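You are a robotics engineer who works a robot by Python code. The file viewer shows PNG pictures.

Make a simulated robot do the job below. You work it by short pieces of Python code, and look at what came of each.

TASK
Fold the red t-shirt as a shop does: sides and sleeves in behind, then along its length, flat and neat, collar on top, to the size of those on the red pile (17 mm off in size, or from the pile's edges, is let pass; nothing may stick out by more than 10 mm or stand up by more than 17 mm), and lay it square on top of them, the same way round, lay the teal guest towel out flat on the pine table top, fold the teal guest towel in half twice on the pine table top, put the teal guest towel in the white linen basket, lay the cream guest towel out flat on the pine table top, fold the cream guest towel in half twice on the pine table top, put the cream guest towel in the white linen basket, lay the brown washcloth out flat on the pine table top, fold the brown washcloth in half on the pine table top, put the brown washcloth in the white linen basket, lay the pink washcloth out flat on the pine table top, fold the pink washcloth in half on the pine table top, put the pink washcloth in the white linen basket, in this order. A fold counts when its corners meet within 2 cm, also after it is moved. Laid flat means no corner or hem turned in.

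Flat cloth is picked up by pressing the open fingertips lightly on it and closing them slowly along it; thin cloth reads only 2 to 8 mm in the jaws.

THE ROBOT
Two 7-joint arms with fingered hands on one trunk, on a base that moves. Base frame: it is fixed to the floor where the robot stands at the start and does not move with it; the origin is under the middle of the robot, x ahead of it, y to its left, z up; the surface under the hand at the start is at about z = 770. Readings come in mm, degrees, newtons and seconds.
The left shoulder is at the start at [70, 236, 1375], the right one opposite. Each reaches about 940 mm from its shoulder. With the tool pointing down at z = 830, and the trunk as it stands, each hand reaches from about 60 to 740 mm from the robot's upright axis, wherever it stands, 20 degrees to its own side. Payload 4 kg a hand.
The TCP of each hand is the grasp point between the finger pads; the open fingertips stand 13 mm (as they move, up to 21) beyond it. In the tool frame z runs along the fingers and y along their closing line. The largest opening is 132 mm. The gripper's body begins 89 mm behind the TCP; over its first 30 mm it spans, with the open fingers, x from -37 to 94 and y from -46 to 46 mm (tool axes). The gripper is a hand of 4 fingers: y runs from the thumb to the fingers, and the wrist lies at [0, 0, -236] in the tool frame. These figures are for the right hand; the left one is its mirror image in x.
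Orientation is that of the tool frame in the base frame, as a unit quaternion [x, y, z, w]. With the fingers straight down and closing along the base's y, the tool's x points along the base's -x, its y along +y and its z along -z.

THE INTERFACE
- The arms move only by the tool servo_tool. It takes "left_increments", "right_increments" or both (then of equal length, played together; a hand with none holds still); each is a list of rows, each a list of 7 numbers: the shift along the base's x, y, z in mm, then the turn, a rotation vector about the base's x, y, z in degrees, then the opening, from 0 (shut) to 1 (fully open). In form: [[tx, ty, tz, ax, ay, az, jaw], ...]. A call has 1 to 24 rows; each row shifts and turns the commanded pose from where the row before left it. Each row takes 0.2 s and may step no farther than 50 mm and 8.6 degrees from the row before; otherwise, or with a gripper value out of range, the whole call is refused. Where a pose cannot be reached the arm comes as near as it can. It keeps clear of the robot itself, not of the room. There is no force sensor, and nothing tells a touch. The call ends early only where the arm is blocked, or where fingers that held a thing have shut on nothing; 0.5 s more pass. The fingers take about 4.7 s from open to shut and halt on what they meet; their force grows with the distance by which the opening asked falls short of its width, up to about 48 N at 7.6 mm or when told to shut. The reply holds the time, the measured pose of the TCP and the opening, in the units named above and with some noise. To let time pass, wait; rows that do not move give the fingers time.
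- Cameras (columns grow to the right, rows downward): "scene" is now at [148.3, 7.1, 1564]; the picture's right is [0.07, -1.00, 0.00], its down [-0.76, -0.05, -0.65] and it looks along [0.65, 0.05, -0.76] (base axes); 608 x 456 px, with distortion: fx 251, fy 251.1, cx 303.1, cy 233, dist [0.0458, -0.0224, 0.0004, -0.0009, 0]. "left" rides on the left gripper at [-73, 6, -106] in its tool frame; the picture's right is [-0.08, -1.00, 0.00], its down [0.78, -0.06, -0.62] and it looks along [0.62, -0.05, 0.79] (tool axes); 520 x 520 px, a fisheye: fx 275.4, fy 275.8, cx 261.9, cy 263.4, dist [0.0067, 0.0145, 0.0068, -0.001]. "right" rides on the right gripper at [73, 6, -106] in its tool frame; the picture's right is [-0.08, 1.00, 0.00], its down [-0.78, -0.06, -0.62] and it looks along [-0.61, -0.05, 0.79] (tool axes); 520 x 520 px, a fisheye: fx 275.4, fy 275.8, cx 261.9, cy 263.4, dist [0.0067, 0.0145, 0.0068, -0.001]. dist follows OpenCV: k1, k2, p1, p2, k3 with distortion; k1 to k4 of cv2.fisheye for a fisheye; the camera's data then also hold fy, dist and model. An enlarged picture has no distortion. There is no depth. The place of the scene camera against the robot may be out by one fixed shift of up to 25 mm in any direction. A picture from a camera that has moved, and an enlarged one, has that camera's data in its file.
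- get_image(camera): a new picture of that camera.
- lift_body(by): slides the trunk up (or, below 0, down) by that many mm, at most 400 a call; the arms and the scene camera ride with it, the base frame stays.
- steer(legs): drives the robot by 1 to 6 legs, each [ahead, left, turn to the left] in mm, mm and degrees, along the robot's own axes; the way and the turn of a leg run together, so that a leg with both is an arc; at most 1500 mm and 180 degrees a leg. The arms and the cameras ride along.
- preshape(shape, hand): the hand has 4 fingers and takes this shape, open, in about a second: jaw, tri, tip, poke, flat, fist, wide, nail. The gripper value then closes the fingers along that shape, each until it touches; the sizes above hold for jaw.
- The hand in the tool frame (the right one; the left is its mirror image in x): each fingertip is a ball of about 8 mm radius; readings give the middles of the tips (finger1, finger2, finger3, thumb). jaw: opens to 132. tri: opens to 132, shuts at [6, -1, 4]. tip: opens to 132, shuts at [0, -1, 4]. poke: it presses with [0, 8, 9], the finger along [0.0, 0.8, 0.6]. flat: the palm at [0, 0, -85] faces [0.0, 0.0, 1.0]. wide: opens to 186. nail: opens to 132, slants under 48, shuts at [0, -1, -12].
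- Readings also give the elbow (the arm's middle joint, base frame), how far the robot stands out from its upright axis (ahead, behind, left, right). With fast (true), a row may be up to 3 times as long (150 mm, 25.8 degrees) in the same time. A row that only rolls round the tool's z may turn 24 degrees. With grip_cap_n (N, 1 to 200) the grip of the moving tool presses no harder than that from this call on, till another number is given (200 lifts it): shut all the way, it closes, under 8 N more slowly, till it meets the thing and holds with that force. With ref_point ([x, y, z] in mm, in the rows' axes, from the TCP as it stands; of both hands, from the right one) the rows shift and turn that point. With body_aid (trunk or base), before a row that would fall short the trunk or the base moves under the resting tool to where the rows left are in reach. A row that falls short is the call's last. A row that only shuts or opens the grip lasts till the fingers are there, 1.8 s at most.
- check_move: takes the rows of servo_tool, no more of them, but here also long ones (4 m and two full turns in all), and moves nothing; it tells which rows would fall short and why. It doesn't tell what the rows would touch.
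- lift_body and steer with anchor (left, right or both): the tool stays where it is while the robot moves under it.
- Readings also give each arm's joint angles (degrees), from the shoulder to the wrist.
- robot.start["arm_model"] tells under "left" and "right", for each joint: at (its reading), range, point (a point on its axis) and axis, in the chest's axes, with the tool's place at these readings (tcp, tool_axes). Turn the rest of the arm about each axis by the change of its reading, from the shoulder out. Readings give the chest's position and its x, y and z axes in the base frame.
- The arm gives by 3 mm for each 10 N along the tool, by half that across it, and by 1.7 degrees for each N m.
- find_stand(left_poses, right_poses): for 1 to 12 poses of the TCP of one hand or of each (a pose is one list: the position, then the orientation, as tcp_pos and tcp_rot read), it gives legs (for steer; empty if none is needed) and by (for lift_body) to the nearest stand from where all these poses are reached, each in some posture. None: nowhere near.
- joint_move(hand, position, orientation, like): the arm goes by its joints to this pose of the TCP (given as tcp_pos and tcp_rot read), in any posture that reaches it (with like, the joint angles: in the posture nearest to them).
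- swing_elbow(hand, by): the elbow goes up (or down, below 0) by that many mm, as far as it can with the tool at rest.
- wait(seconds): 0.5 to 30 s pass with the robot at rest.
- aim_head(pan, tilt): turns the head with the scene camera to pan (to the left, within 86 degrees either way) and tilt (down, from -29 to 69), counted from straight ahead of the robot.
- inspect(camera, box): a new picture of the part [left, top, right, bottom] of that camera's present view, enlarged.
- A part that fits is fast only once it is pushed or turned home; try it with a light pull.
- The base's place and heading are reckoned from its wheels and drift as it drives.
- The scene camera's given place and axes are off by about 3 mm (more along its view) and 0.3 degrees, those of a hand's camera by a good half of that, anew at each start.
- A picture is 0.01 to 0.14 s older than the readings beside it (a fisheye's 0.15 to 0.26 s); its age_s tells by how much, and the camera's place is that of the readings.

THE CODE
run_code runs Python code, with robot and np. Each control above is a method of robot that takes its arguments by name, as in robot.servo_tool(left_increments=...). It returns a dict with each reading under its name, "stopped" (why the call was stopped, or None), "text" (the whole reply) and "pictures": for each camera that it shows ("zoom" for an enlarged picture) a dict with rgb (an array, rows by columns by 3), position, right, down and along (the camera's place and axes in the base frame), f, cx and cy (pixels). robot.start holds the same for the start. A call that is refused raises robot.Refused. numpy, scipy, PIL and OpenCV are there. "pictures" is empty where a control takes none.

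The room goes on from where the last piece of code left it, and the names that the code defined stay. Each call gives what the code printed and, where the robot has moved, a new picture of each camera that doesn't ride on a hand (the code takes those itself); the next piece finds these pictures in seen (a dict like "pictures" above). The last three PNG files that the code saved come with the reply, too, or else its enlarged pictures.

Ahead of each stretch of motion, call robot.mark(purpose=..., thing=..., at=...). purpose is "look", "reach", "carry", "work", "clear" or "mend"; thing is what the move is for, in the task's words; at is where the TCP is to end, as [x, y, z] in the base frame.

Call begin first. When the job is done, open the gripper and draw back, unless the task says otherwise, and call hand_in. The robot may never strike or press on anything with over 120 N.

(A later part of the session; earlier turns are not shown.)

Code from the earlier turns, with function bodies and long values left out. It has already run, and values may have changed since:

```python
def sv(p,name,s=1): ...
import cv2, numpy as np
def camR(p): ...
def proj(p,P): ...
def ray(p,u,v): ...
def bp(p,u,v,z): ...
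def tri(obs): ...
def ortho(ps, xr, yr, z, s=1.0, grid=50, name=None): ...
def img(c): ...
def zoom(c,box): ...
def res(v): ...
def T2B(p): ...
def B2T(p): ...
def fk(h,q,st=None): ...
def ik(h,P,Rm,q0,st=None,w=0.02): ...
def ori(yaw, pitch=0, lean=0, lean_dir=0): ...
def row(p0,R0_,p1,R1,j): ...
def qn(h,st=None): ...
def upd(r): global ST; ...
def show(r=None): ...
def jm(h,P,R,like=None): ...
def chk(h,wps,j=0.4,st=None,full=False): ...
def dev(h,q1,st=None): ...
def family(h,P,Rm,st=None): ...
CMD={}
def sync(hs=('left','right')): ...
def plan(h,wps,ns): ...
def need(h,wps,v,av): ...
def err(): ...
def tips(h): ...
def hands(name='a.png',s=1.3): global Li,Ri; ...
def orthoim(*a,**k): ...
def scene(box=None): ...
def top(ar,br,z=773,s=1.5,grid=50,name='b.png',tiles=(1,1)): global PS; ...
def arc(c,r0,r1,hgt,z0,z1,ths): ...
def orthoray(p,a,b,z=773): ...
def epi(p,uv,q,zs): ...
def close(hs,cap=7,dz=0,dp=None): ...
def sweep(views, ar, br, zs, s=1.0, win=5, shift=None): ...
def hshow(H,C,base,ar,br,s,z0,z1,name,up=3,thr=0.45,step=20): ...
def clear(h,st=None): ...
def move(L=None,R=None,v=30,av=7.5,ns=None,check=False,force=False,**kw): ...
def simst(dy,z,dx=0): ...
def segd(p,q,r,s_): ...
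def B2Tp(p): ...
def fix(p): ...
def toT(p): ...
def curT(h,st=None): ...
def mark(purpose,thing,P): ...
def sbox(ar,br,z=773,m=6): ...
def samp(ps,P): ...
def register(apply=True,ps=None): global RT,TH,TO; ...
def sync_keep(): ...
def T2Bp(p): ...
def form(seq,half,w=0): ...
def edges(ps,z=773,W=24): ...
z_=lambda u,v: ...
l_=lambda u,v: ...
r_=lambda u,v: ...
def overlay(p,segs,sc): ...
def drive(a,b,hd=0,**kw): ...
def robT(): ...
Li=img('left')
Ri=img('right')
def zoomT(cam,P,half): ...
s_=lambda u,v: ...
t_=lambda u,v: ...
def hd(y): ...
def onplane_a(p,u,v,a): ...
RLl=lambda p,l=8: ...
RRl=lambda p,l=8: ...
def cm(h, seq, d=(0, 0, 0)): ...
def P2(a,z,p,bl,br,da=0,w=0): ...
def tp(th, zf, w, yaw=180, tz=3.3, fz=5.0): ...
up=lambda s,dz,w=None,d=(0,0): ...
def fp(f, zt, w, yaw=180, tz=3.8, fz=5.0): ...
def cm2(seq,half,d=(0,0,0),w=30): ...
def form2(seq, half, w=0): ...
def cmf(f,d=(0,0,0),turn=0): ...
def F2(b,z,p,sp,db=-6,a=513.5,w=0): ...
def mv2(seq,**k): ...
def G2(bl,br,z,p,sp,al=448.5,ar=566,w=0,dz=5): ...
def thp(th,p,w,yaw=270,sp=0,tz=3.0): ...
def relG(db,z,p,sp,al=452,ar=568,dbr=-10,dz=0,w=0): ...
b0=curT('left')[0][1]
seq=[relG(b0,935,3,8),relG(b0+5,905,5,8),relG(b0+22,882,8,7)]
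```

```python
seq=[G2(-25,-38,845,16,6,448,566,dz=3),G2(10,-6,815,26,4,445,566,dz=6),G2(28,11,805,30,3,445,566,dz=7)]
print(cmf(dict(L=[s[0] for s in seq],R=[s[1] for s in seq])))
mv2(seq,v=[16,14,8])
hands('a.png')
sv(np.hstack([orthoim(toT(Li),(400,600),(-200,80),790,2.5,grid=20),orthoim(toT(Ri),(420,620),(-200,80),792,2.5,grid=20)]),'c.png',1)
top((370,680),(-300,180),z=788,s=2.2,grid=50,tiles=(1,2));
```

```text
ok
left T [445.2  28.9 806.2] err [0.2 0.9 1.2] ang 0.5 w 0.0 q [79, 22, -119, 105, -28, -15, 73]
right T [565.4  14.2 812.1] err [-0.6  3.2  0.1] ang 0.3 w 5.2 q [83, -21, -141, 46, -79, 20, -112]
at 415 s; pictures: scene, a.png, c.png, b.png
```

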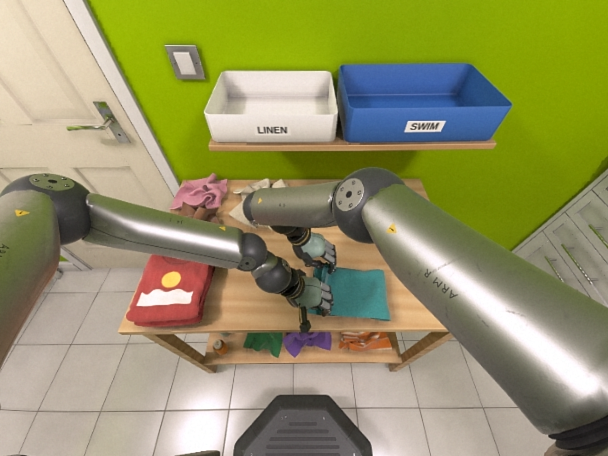

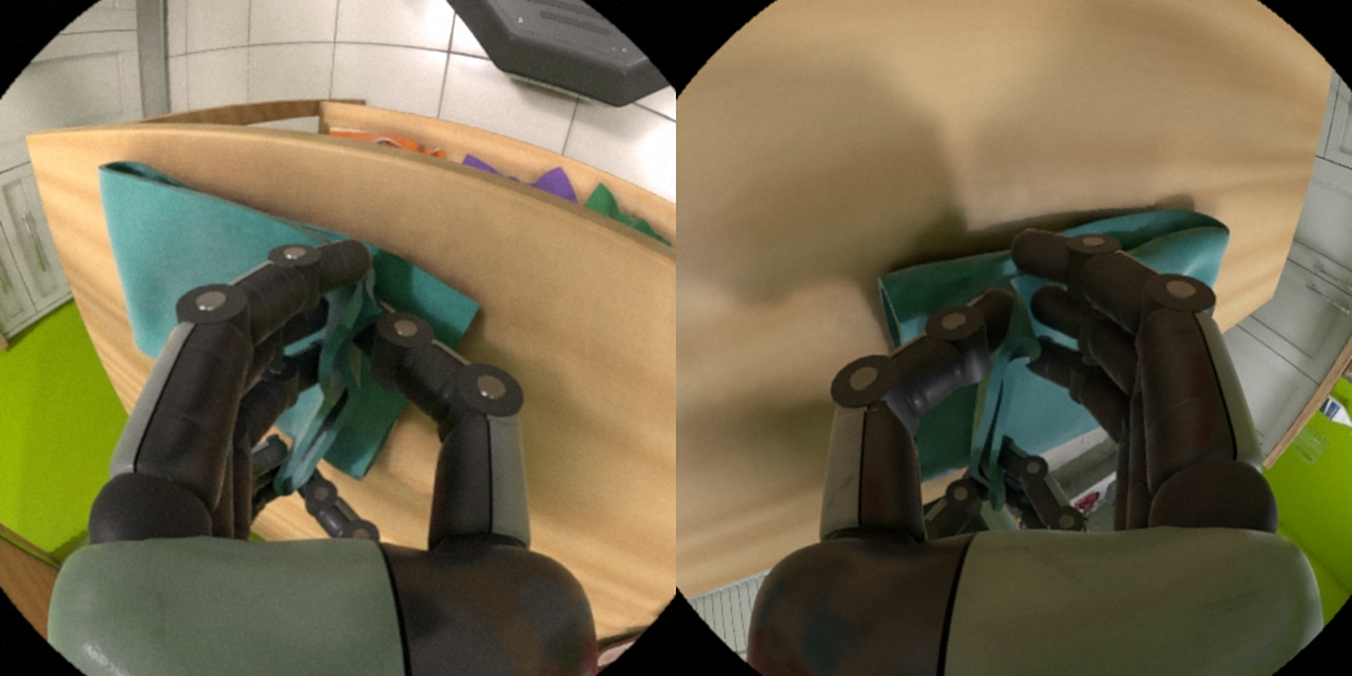

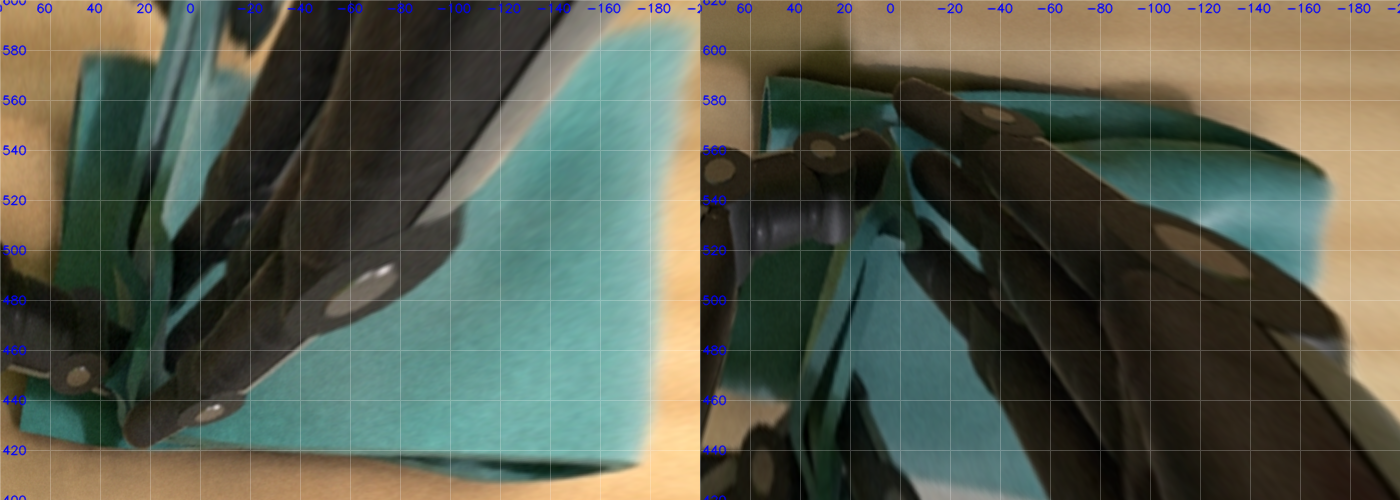

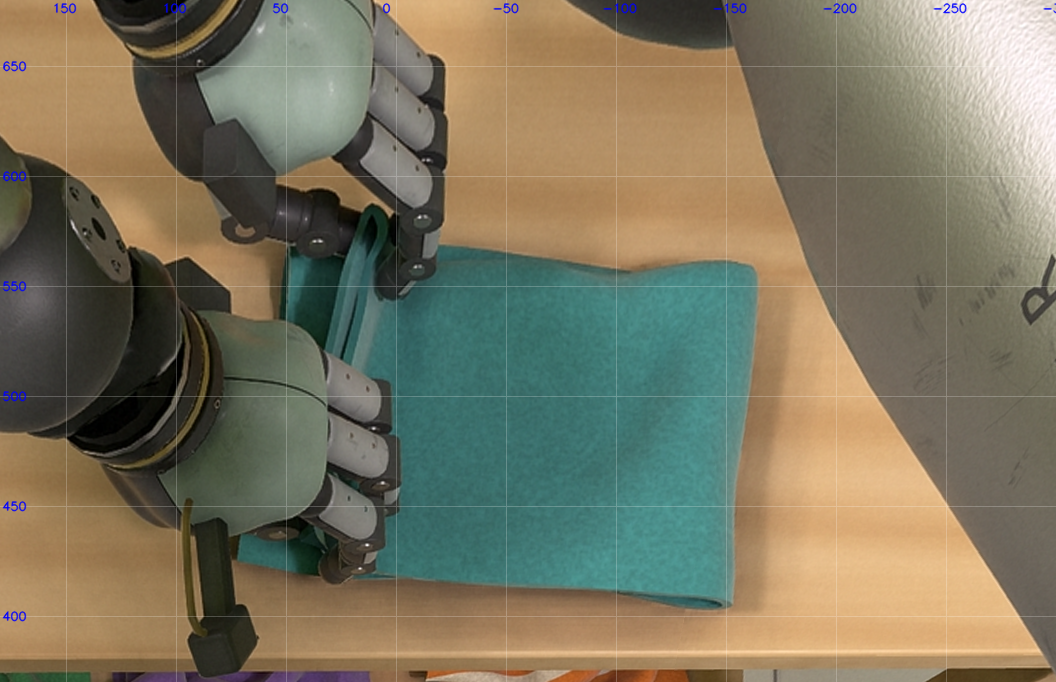

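```python
s1=G2(36,12,816,30,3,446,566,dz=-2);s2=G2(45,12,805,30,3,447,566,dz=7)
move(L=[s1[0],s2[0]],R=[s1[1],s2[1]],ns=[2,2])
hands('a.png')
sv(np.hstack([orthoim(toT(Li),(400,600),(-120,120),788,3,grid=20),orthoim(toT(Ri),(420,620),(-120,120),790,3,grid=20)]),'c.png',1)
top((370,680),(-300,180),z=788,s=2.2,grid=50,tiles=(1,2));
```

```text
left T [448.   44.9 805.7] err [ 1.  -0.1  0.7] ang 0.4 w 0.0 q [79, 25, -119, 106, -28, -14, 71]
right T [564.9  14.6 812.5] err [-1.1  2.6  0.5] ang 0.3 w 3.7 q [83, -21, -141, 46, -79, 20, -112]
at 416 s; pictures: scene, a.png, c.png, b.png
```

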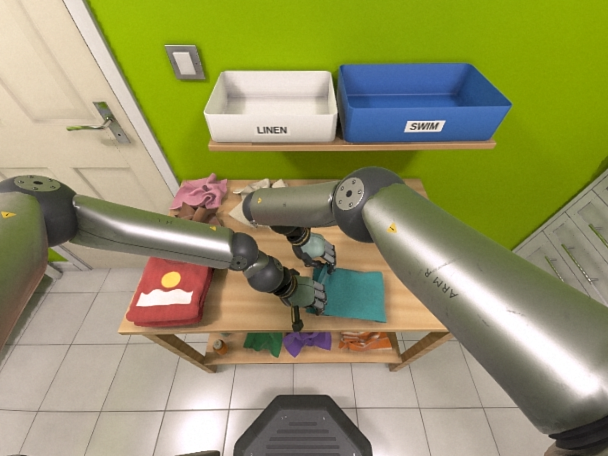

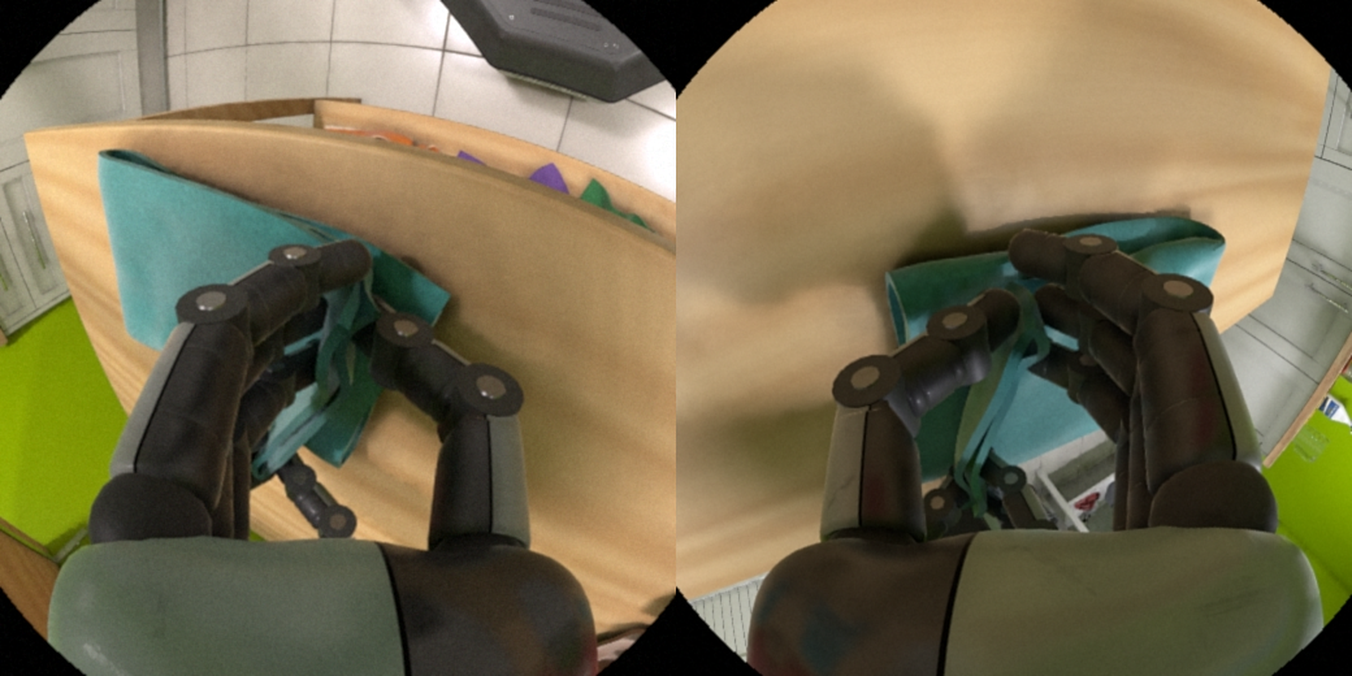

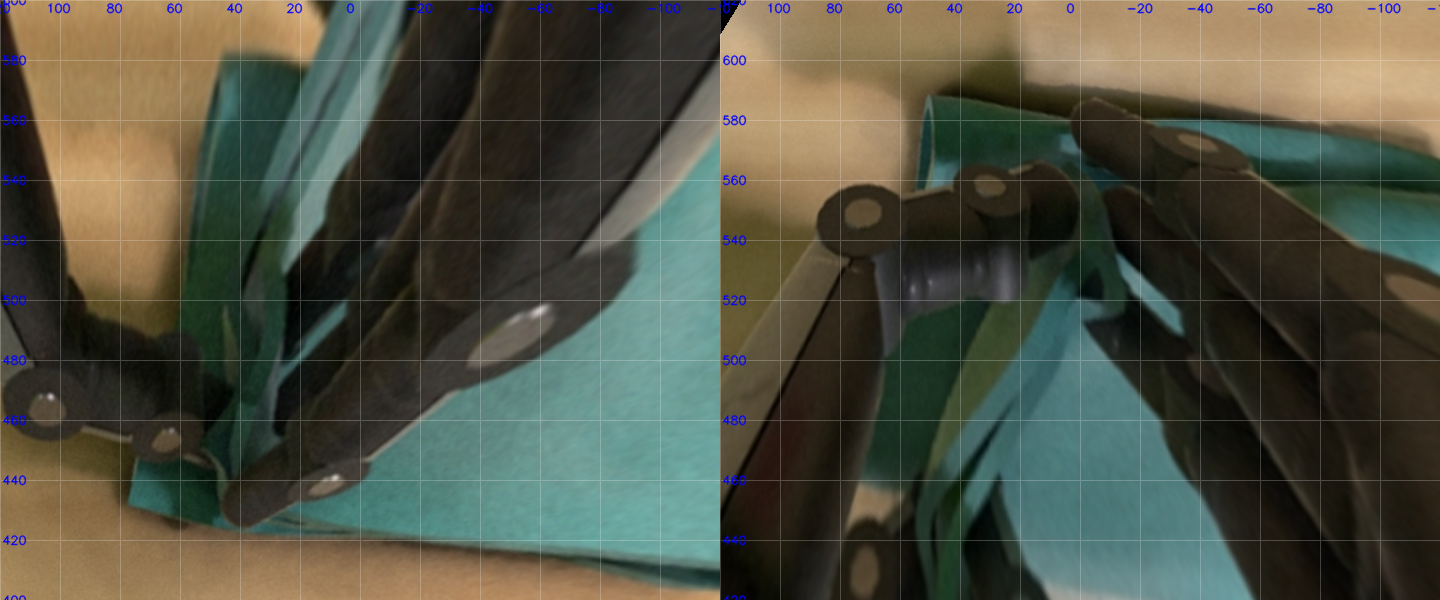

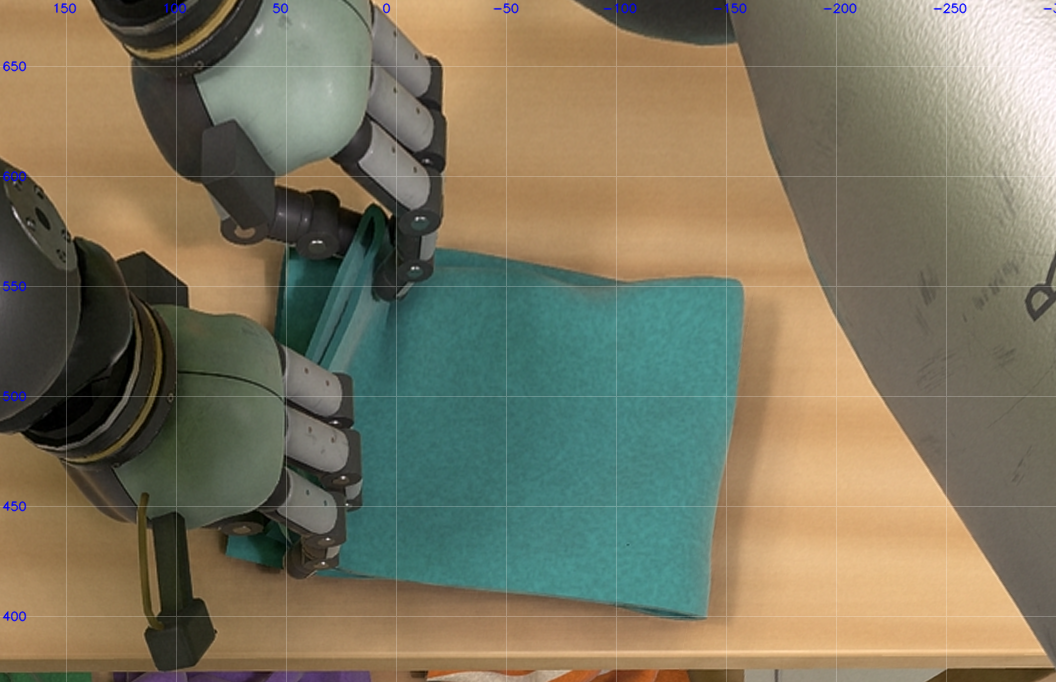

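```python
mark('clear','teal guest towel',(452,105,815))
Lw=[fp((448,37,809),797,14,270),fp((448,42,808),795,28,270),fp((450,62,805),797,30,270),fp((452,85,805),801,30,270),((455,115,835),ori(268,8),32)]
Rw=[fp((566,6,816),806,14,270),fp((566,10,815),806,28,270),fp((567,32,812),808,30,270),fp((568,52,812),811,30,270),((575,70,845),ori(268,2),32)]
print(cmf(dict(L=Lw,R=Rw)))
move(L=Lw,R=Rw,ns=[3,3,3,3,3])
hands('a.png')
sv(np.hstack([orthoim(toT(Li),(400,600),(-80,120),786,3,grid=20),orthoim(toT(Ri),(420,620),(-80,120),790,3,grid=20)]),'c.png',1)
top((370,680),(-300,180),z=788,s=2.2,grid=50,tiles=(1,2));
```

```text
ok
left T [454.6 114.9 836.5] err [-0.4 -0.1  1.5] ang 0.3 w 30.0 q [94, 16, -124, 108, -49, -6, 86]
right T [575.1  70.2 845.7] err [0.1 0.2 0.7] ang 0.4 w 30.0 q [92, 2, -122, 76, -62, 9, -103]
at 420 s; pictures: scene, a.png, c.png, b.png
```

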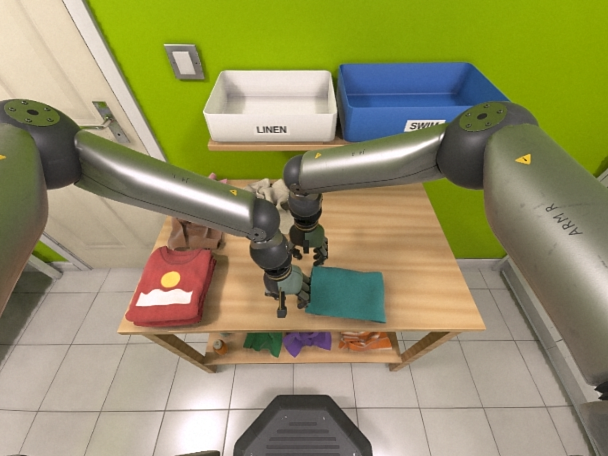

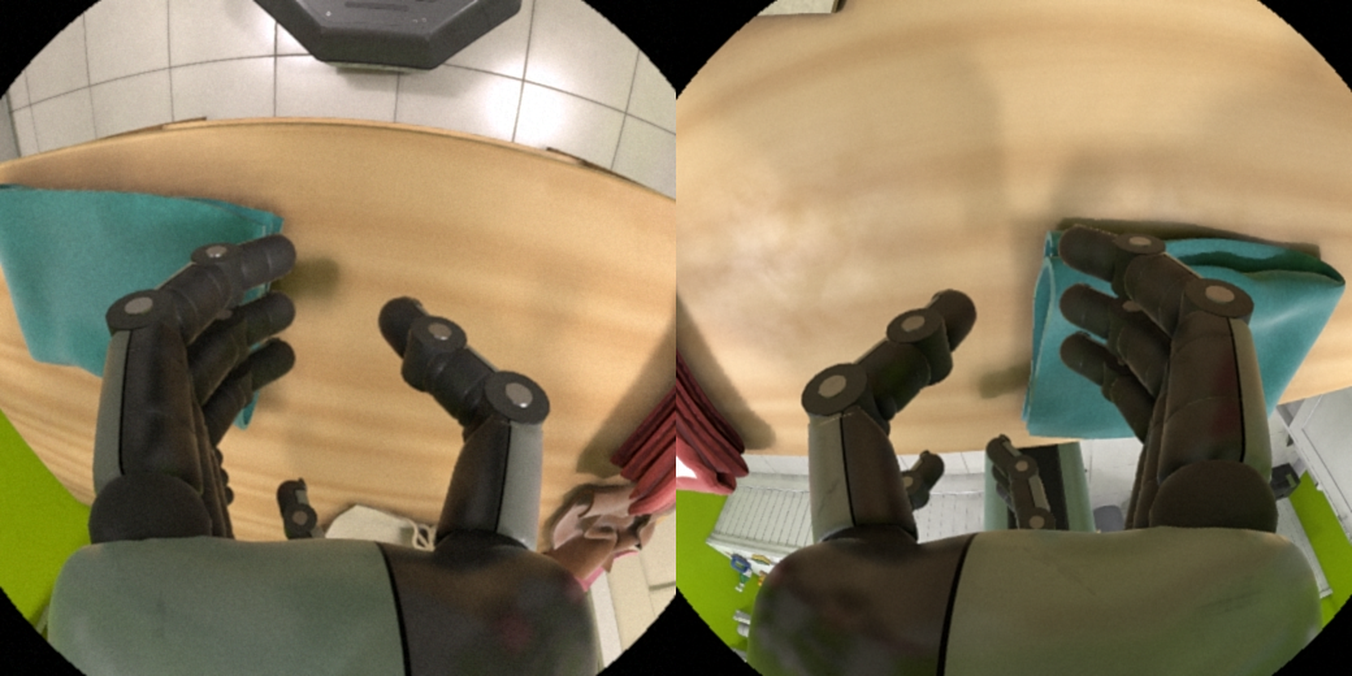

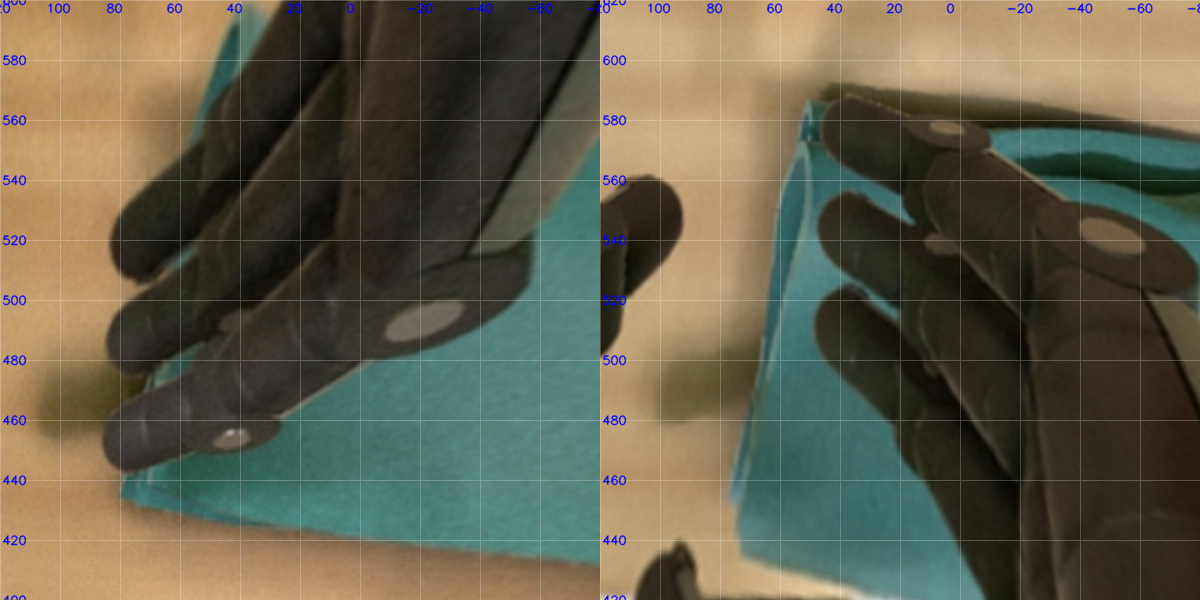

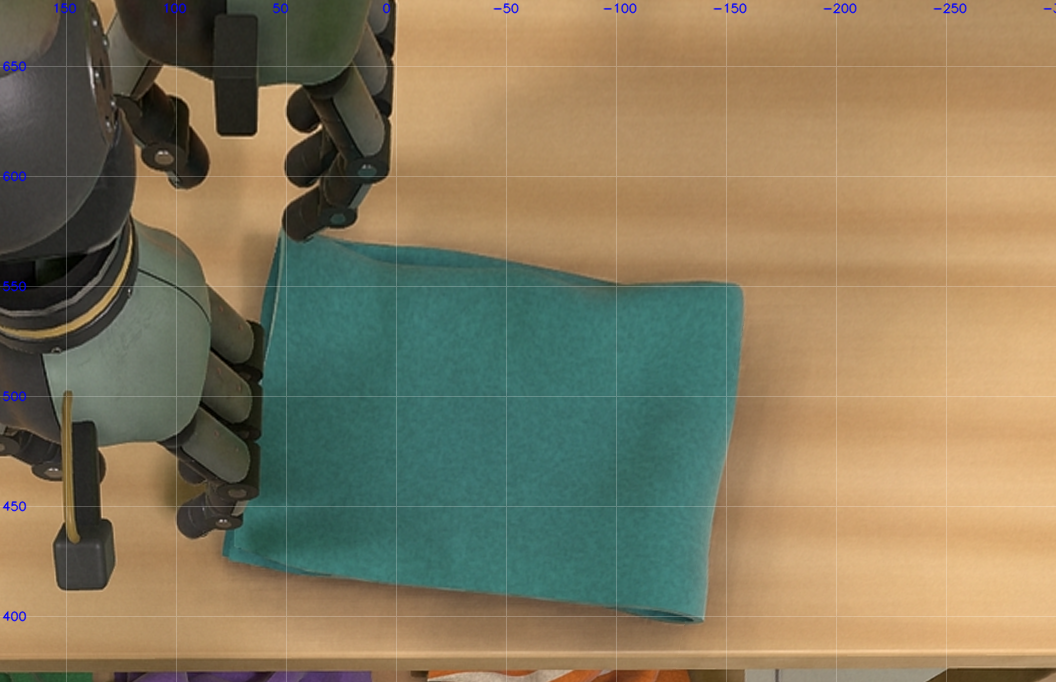

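```python
for p in (-45,-55):
  for d in [(0,0,0),(0,0,-80),(0,0,80),(-40,0,0)]:
    Lw=[((470,130,860),ori(225,0),40),thp((455,52,795),-8,40,172),thp((392,175,795),-8,44,180),thp((392,175,795),p,44,180),thp((392,175,795),p,10,180)]
    Rw=[((520,-60,860),ori(225,0),40),thp((430,-113,795),-8,40,172),thp((392,8,795),-8,44,180),thp((392,8,795),p,44,180),thp((392,8,795),p,10,180)]
    print(p,d,cmf(dict(L=Lw,R=Rw),d))
Z=scene([195,55,345,155]);sv(Z,'a.png',1.7)
```

```text
-45 (0, 0, 0) left  row 4, 5 (row 4: the arm would meet the other arm; short by 12.0 mm and 22.0 de | right row 4, 5 (row 4: joint 3, 5 at its end (1 is at the shoulder); short by 4.0 mm 
-45 (0, 0, -80) left  row 4, 5 (row 4: the arm would meet the robot's body; short by 7.0 mm and 12.0  | right row 4, 5 (row 4: the arm would meet the other arm; short by 14.0 mm and 26.0 de
-45 (0, 0, 80) ok
-45 (-40, 0, 0) left  row 4, 5 (row 4: the arm would meet the other arm; short by 7.0 mm and 12.0 deg | right row 4, 5 (row 4: the arm would meet the other arm; short by 6.0 mm and 11.0 deg
-55 (0, 0, 0) left  row 4, 5 (row 4: joint 3, 5 at its end (1 is at the shoulder); short by 9.0 mm  | right row 4, 5 (row 4: the arm would meet the other arm; short by 17.0 mm and 31.0 de
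-55 (0, 0, -80) left  row 4, 5 (row 4: the arm would meet the other arm; short by 19.0 mm and 36.0 de | right row 4, 5 (row 4: the arm would meet the robot's body; short by 11.0 mm and 20.0
-55 (0, 0, 80) ok
-55 (-40, 0, 0) left  row 4, 5 (row 4: the arm would meet the other arm; short by 12.0 mm and 24.0 de | right row 4, 5 (row 4: joint 3, 5 at its end (1 is at the shoulder); short by 7.0 mm
at 420 s; pictures: scene, a.png
```

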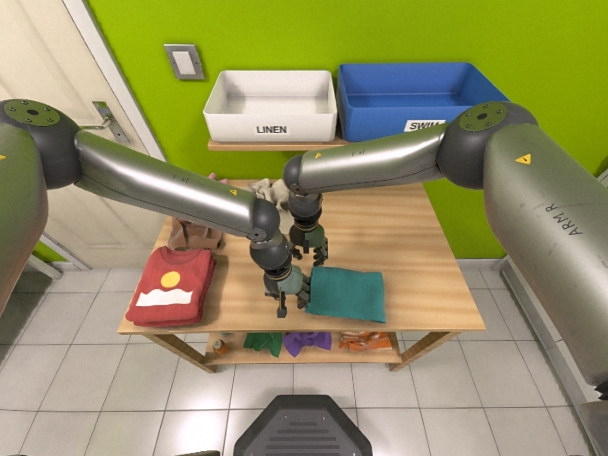

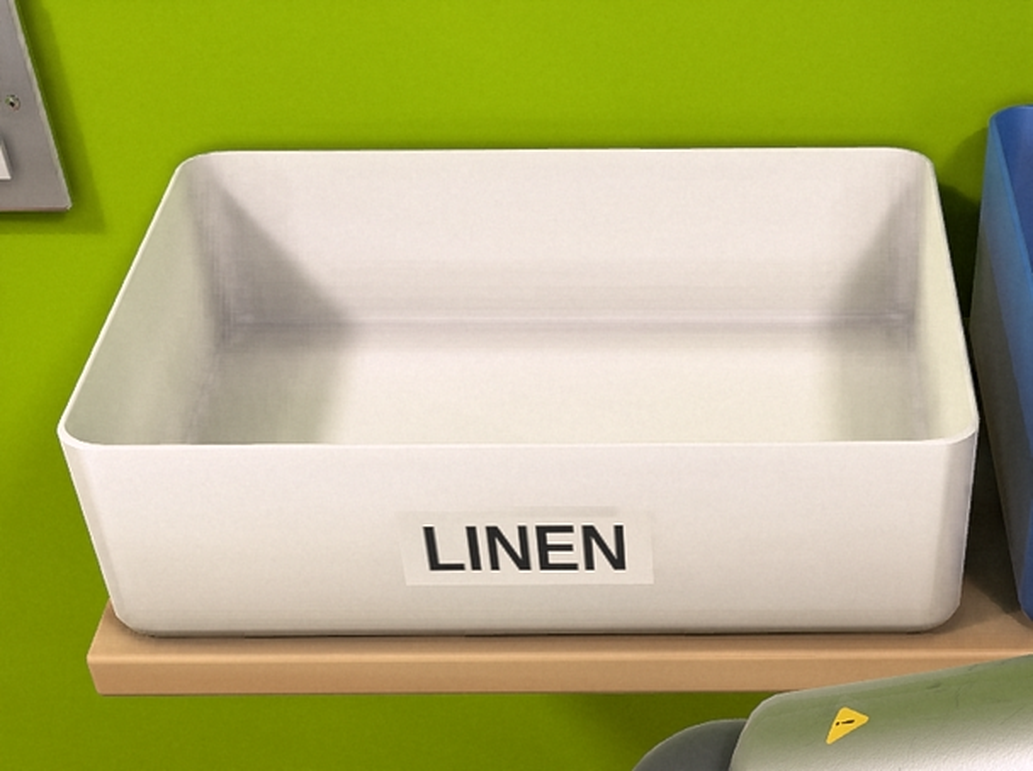

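```python
for d in [(0,0,80),(0,0,120),(0,0,160),(30,0,160)]:
    Lw=[((470,130,860),ori(225,0),40),thp((455,52,795),-8,40,172),thp((392,200,795),-8,44,180),thp((392,200,795),-55,44,180),thp((392,200,795),-55,10,180)]
    Rw=[((520,-60,860),ori(225,0),40),thp((430,-113,795),-8,40,172),thp((392,33,795),-8,44,180),thp((392,33,795),-55,44,180),thp((392,33,795),-55,10,180)]
    f=form([((420,120,950),180,-50),((600,140,1300),180,-55),((800,158,1330),180,-60),((985,158,1245),180,-60),((915,158,1190),180,-55),((865,158,1152),180,-50)],84)
    print(d,cmf(dict(L=Lw+f['L'],R=Rw+f['R']),d))
```

```text
(0, 0, 80) left  row 7, 8 (row 7: the arm would meet the robot's body; short by 209.0 mm and 2.0 | right row 9 (row 9: the arm is stretched; short by 12.0 mm and 0.0 degrees; another p
(0, 0, 120) left  row 6, 7, 8 (row 6: joint 5, 7 at its end (1 is at the shoulder); short by 29.0 | right row 9 (row 9: the arm is stretched; short by 14.0 mm and 0.0 degrees; another p
(0, 0, 160) left  row 7, 8 (row 7: joint 5, 7 at its end (1 is at the shoulder); short by 367.0 m | right row 4, 6, 7, 8, 9 (row 4: joint 3 at its end (1 is at the shoulder); short by 6
(30, 0, 160) left  row 7, 8 (row 7: joint 5, 7 at its end (1 is at the shoulder); short by 393.0 m | right row 4, 5 (row 4: joint 3 at its end (1 is at the shoulder); short by 7.0 mm and
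at 420 s; pictures: scene
```

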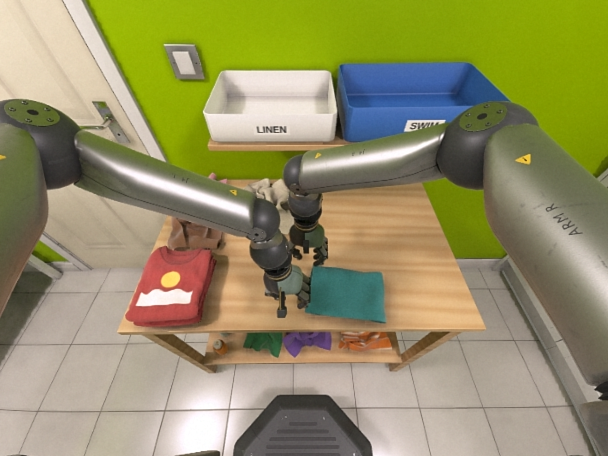

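```python
mark('reach','teal guest towel',(430,52,798))
r=upd(robot.lift_body(by=80));sync_keep()
n=hd(-8.3);e=hd(81.7)
tL=np.array([432,79,0.])+30*n-25*e;tR=np.array([400,-140,0.])+35*n+30*e;print(tL,tR)
Lw=[((445,105,880),ori(222,0),36),thp(tL+[0,0,830],-12,40,172)]
Rw=[((515,-70,885),ori(222,0),36),thp(tR+[0,0,830],-12,40,172)]
move(L=Lw,R=Rw,v=28,av=8)
hands('a.png')
sv(np.hstack([orthoim(toT(Li),(390,510),(-10,110),788,5,grid=10),orthoim(toT(Ri),(370,490),(-170,-50),788,5,grid=10)]),'c.png',1)
zl=toT(zoom('left',[200,150,340,290]));sv(zl,'b.png',1.5)
```

```text
[458.1  49.9   0. ] [ 439.  -115.4    0. ]
left T [428.3  54.3 827.7] err [-1.1  0.3  0.8] ang 0.3 w 37.0 q [81, -3, -128, 97, -54, -25, 1]
right T [ 409.8 -111.   827.1] err [-0.4  0.4  0.2] ang 0.3 w 36.6 q [72, 42, -119, 116, -53, -41, -15]
at 425 s; pictures: scene, a.png, c.png, b.png
```

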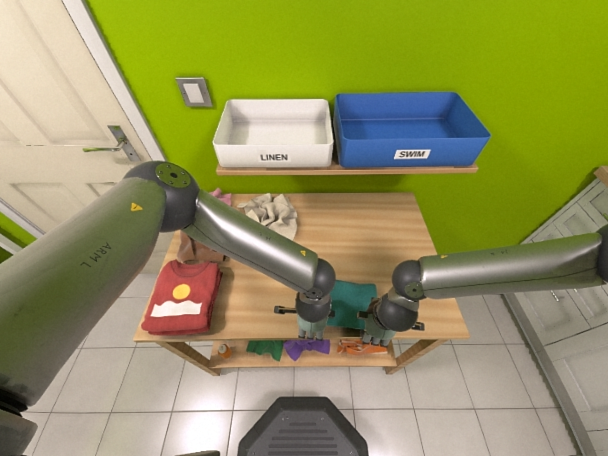

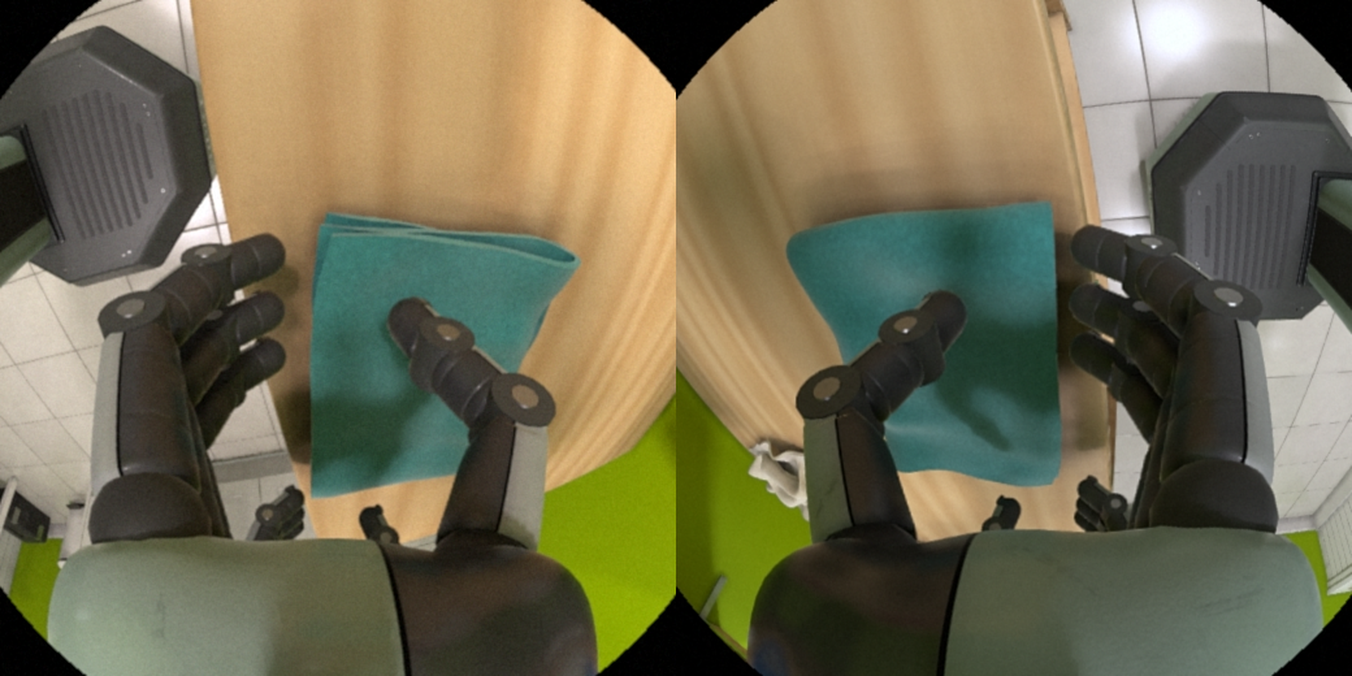

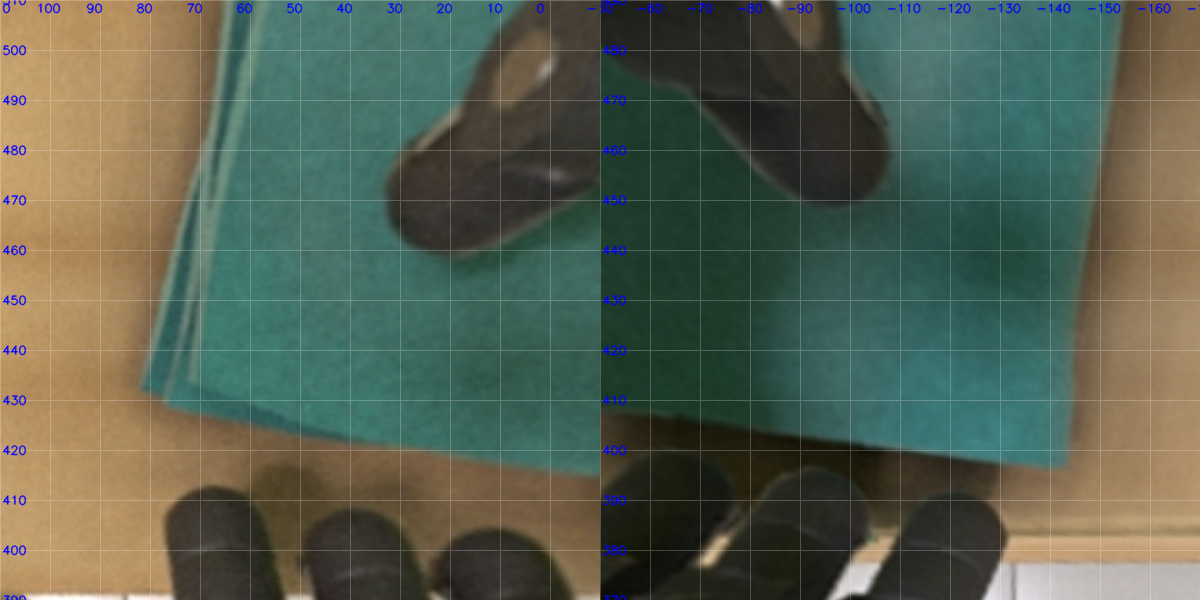

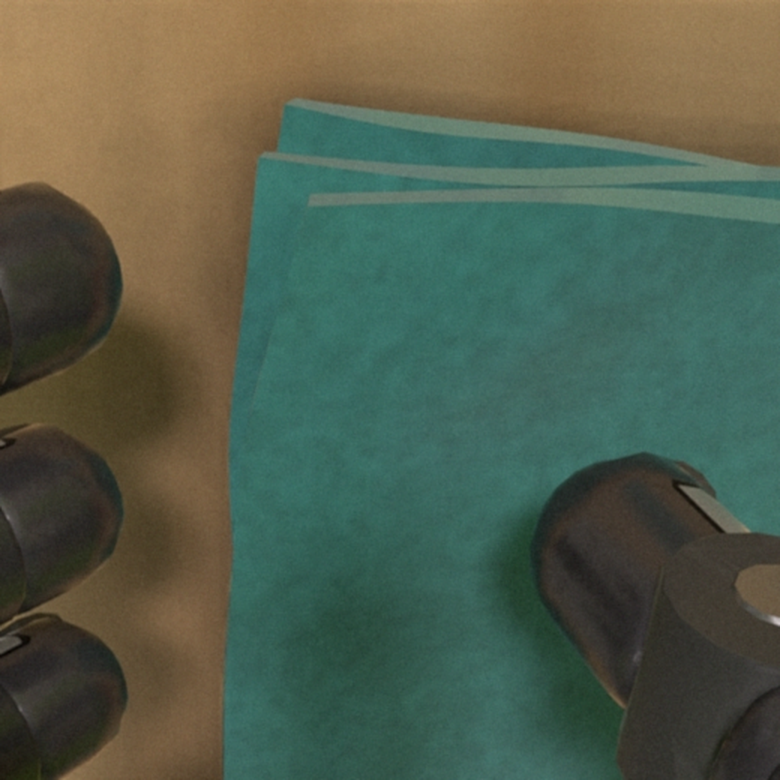

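```python
tL=np.array([458,51,792.5]);tR=np.array([437,-116,790.5]);sp=np.linalg.norm((tL-tR)[:2]);print(sp)
move(L=[thp(tL+[0,0,12],-8,42,172),thp(tL,-6,44,172)],R=[thp(tR+[0,0,12],-8,42,172),thp(tR,-6,44,172)],v=[14,6])
print(tips('left'),tips('right'))
mark('carry','teal guest towel',(360,180,790))
eL=np.array([389,180,792.5]);eR=np.array([392,180-sp,790.5])
mL=np.array([432,140,792.5]);mR=mL-sp*hd(87);mR[2]=790.5
move(L=[thp(mL,-6,44,177),thp(eL,-8,44,180)],R=[thp(mR,-6,44,177),thp(eR,-8,44,180)],v=[18,12])
hands('a.png')
print(tips('left'),tips('right'))
```

```text
168.31518053936787
left T [426.6  55.4 794.4] err [-0.5  0.   2.2] ang 0.2 w 43.7 q [76, -2, -127, 88, -52, -19, -7]
right T [ 405.8 -110.9  792. ] err [-0.4  0.8  1.8] ang 0.6 w 43.3 q [70, 40, -120, 108, -50, -34, -20]
[[400.7  81.7 785.1]
 [398.   59.9 786.1]
 [394.7  36.6 786.4]
 [457.7  50.9 794.6]] [[ 373.5 -129.3  784.2]
 [ 376.7 -106.1  783.9]
 [ 379.9  -84.1  783.2]
 [ 436.7 -115.3  791.5]]
left T [357.  180.8 792.6] err [-0.9  0.8  1.4] ang 0.1 w 43.3 q [72, 18, -127, 110, -54, -39, -2]
right T [360.9  11.5 790.9] err [ 0.1 -0.2  1.7] ang 0.3 w 43.7 q [65, 20, -118, 108, -60, -42, -6]
[[327.9 203.2 782.4]
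 [328.3 181.2 783.3]
 [328.4 157.7 783.6]
 [388.3 180.8 793.9]] [[332.  -11.5 782.3]
 [331.8  11.9 781.8]
 [331.7  34.2 781.1]
 [392.1  11.5 792.6]]
at 430 s; pictures: scene, a.png
```

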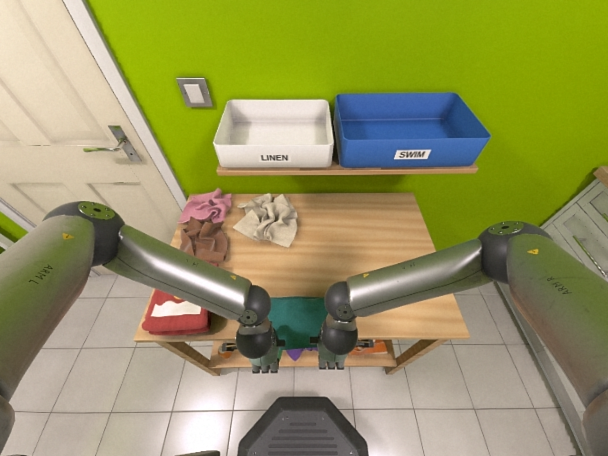

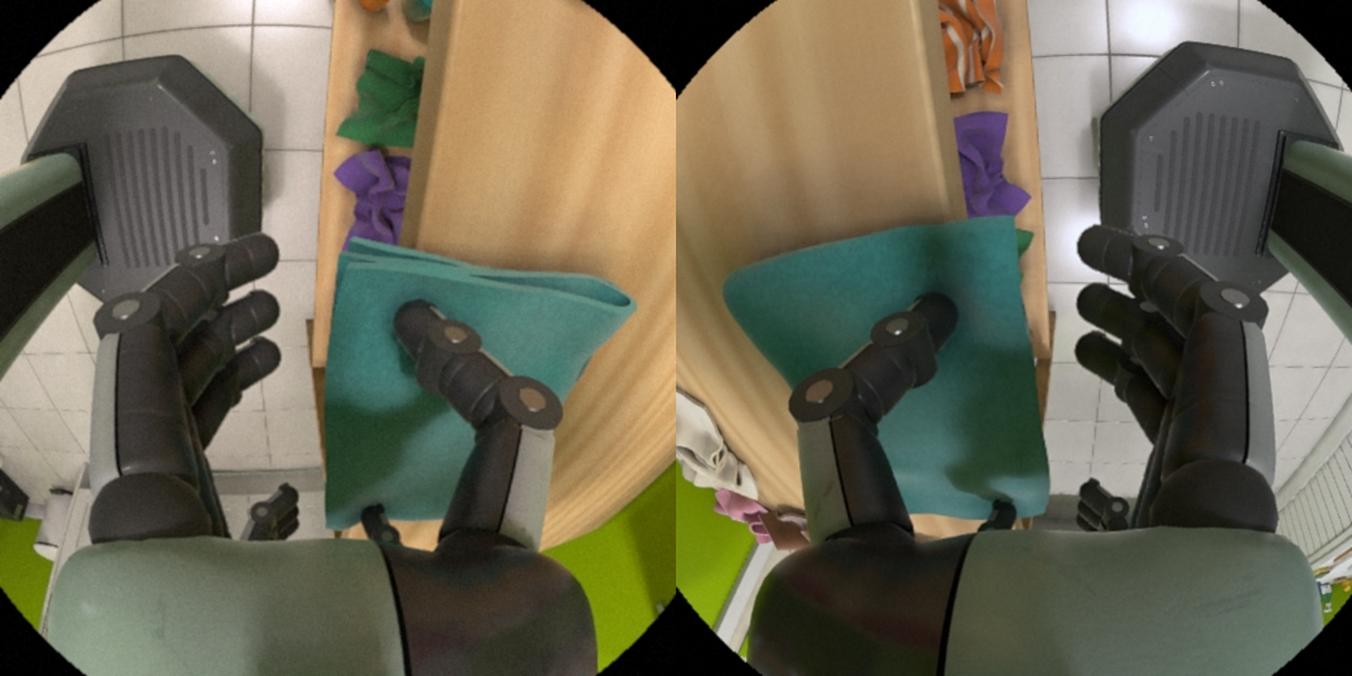

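```python
eL=np.array([389,181,797.]);eR=np.array([392,12,795.5])
Lw=[thp(eL,-20,44,180),thp(eL,-38,44,180),thp(eL+[0,0,-1],-55,40,180)];Rw=[thp(eR,-20,44,180),thp(eR,-38,44,180),thp(eR+[0,0,-1],-55,40,180)]
move(L=Lw,R=Rw,av=6.5)
hands('a.png')
zl=toT(zoom('left',[210,140,380,310]));zr=toT(zoom('right',[150,140,320,310])); sv(np.hstack([zl['rgb'],zr['rgb']]),'b.png',1.4)
print(tips('left'),tips('right'))
```

```text
left T [369.7 181.  774.5] err [-0.2  0.   0.5] ang 0.4 w 39.6 q [53, 6, -143, 99, -42, -99, 5]
right T [372.4  12.5 773.7] err [-0.5  0.5  1.2] ang 0.3 w 39.2 q [52, 5, -140, 97, -45, -99, 5]
[[358.2 203.9 748.4]
 [358.5 181.3 748.7]
 [357.5 157.6 749. ]
 [389.6 181.9 797. ]] [[359.8  -9.6 747.5]
 [360.3  12.6 747.8]
 [360.9  35.6 748. ]
 [393.2  12.4 795.5]]
at 433 s; pictures: scene, a.png, b.png
```

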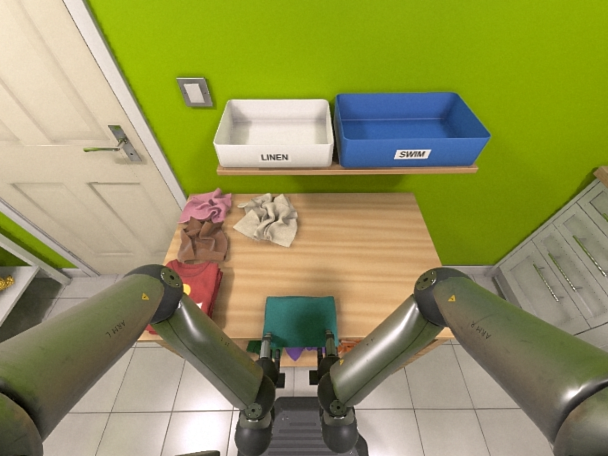

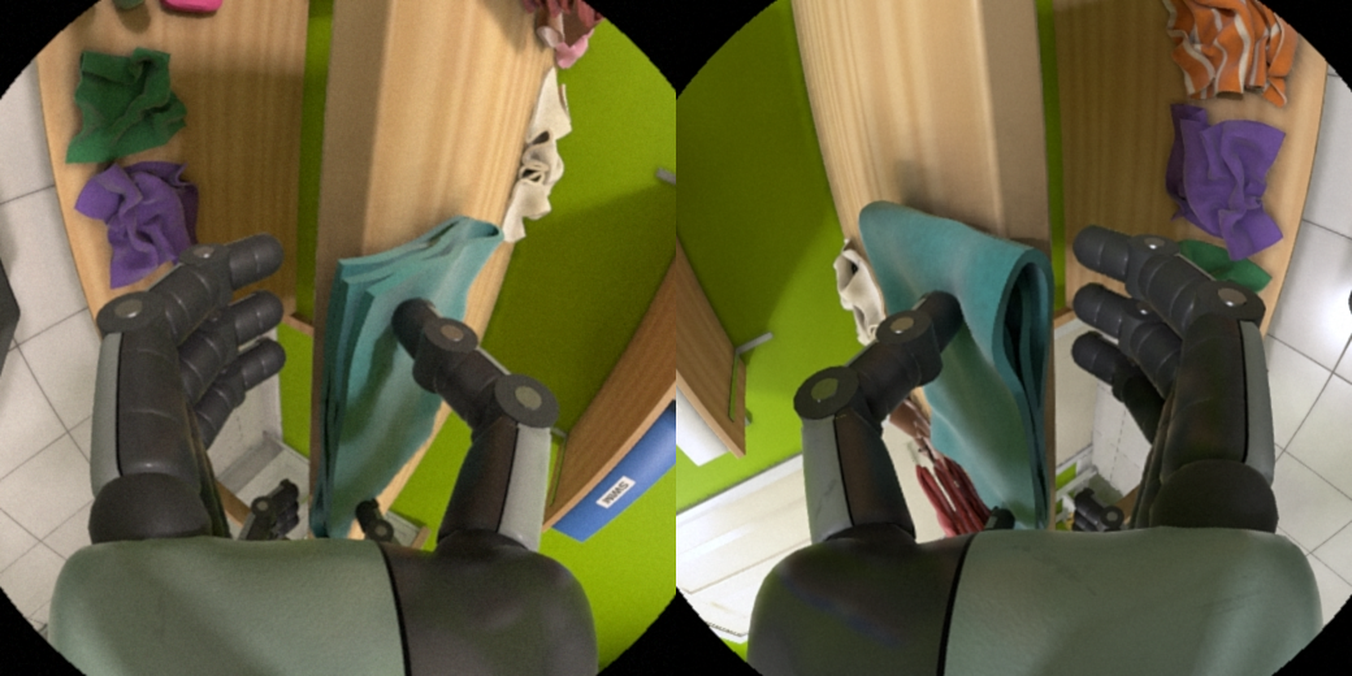

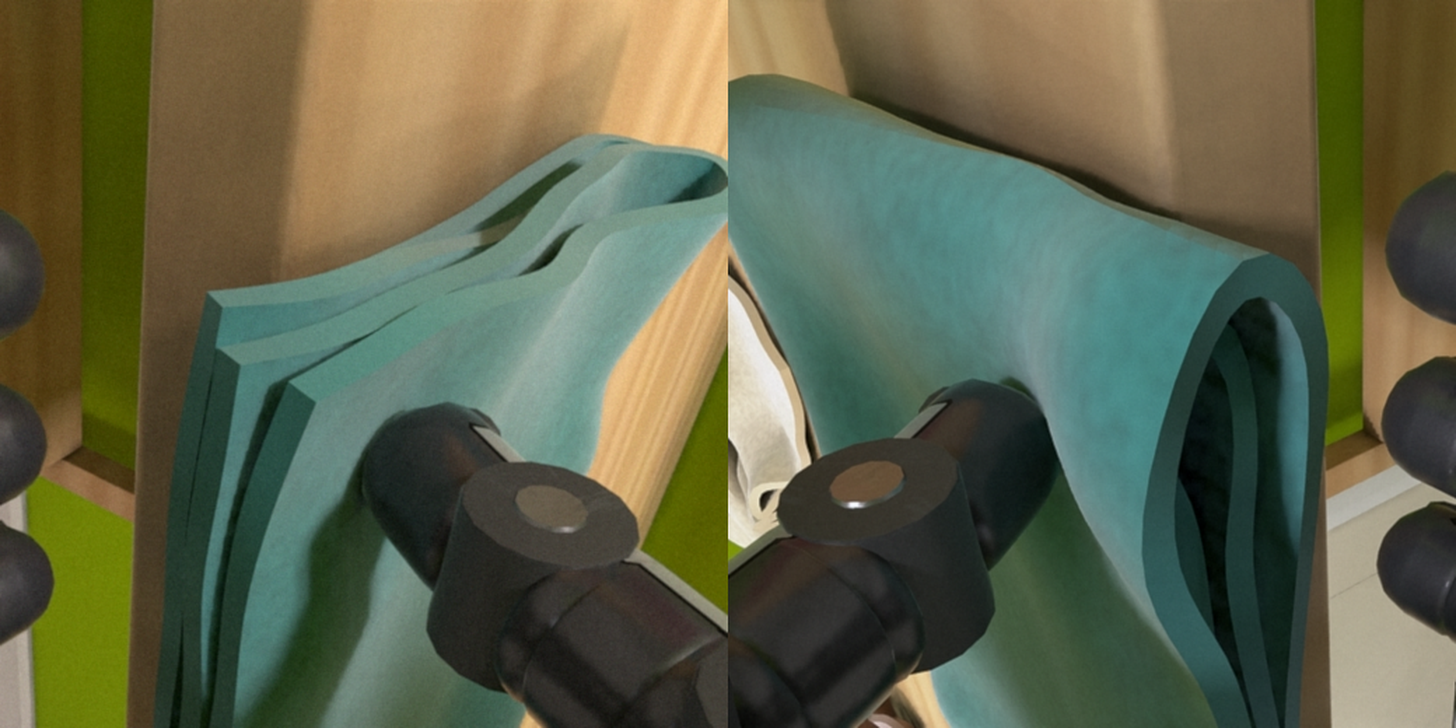

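```python
move(L=[thp((395,183,798),-55,34,180),thp((395,183,793),-55,28,180),thp((386,183,793),-55,22,180)],R=[thp((398,12,797),-55,34,180),thp((398,12,791.5),-55,28,180),thp((388,12,791.5),-55,22,180)],ns=[2,1,2])
dL=thp((385,183,795),-55,10,180)[0]-CMD['left'][0];dR=thp((386,12,794),-55,10,180)[0]-CMD['right'][0]
close(['left','right'],dp={'left':dL,'right':dR})
hands('a.png')
zl=toT(zoom('left',[200,150,370,320]));zr=toT(zoom('right',[160,150,330,320])); sv(np.hstack([zl['rgb'],zr['rgb']]),'b.png',1.4)
```

```text
left T [371.1 183.7 779.1] err [-0.9  0.7  0.8] ang 0.4 w 26.3 q [54, 7, -143, 100, -42, -99, 5]
right T [374.9  12.5 778. ] err [0.8 0.5 1.2] ang 0.3 w 21.8 q [52, 6, -140, 98, -46, -99, 5]
left T [373.8 182.8 785.9] err [-0.7 -0.2  0.6] ang 0.5 w 12.9 q [55, 8, -142, 102, -42, -100, 4]
right T [375.4  12.8 784.9] err [-0.1  0.8  0.6] ang 0.2 w 14.4 q [53, 7, -139, 100, -46, -100, 4]
left w 12.6 [[-22.4, 9.4, 3.1], [1.1, 13.3, 3.7], [22.9, 11.9, 3.6], [0.8, -13.9, 1.6]]
right w 14.1 [[23.4, 13.9, 4.2], [0.1, 15.8, 4.7], [-23.7, 13.0, 4.0], [-0.2, -14.0, 2.7]]
at 437 s; pictures: scene, a.png, b.png
```

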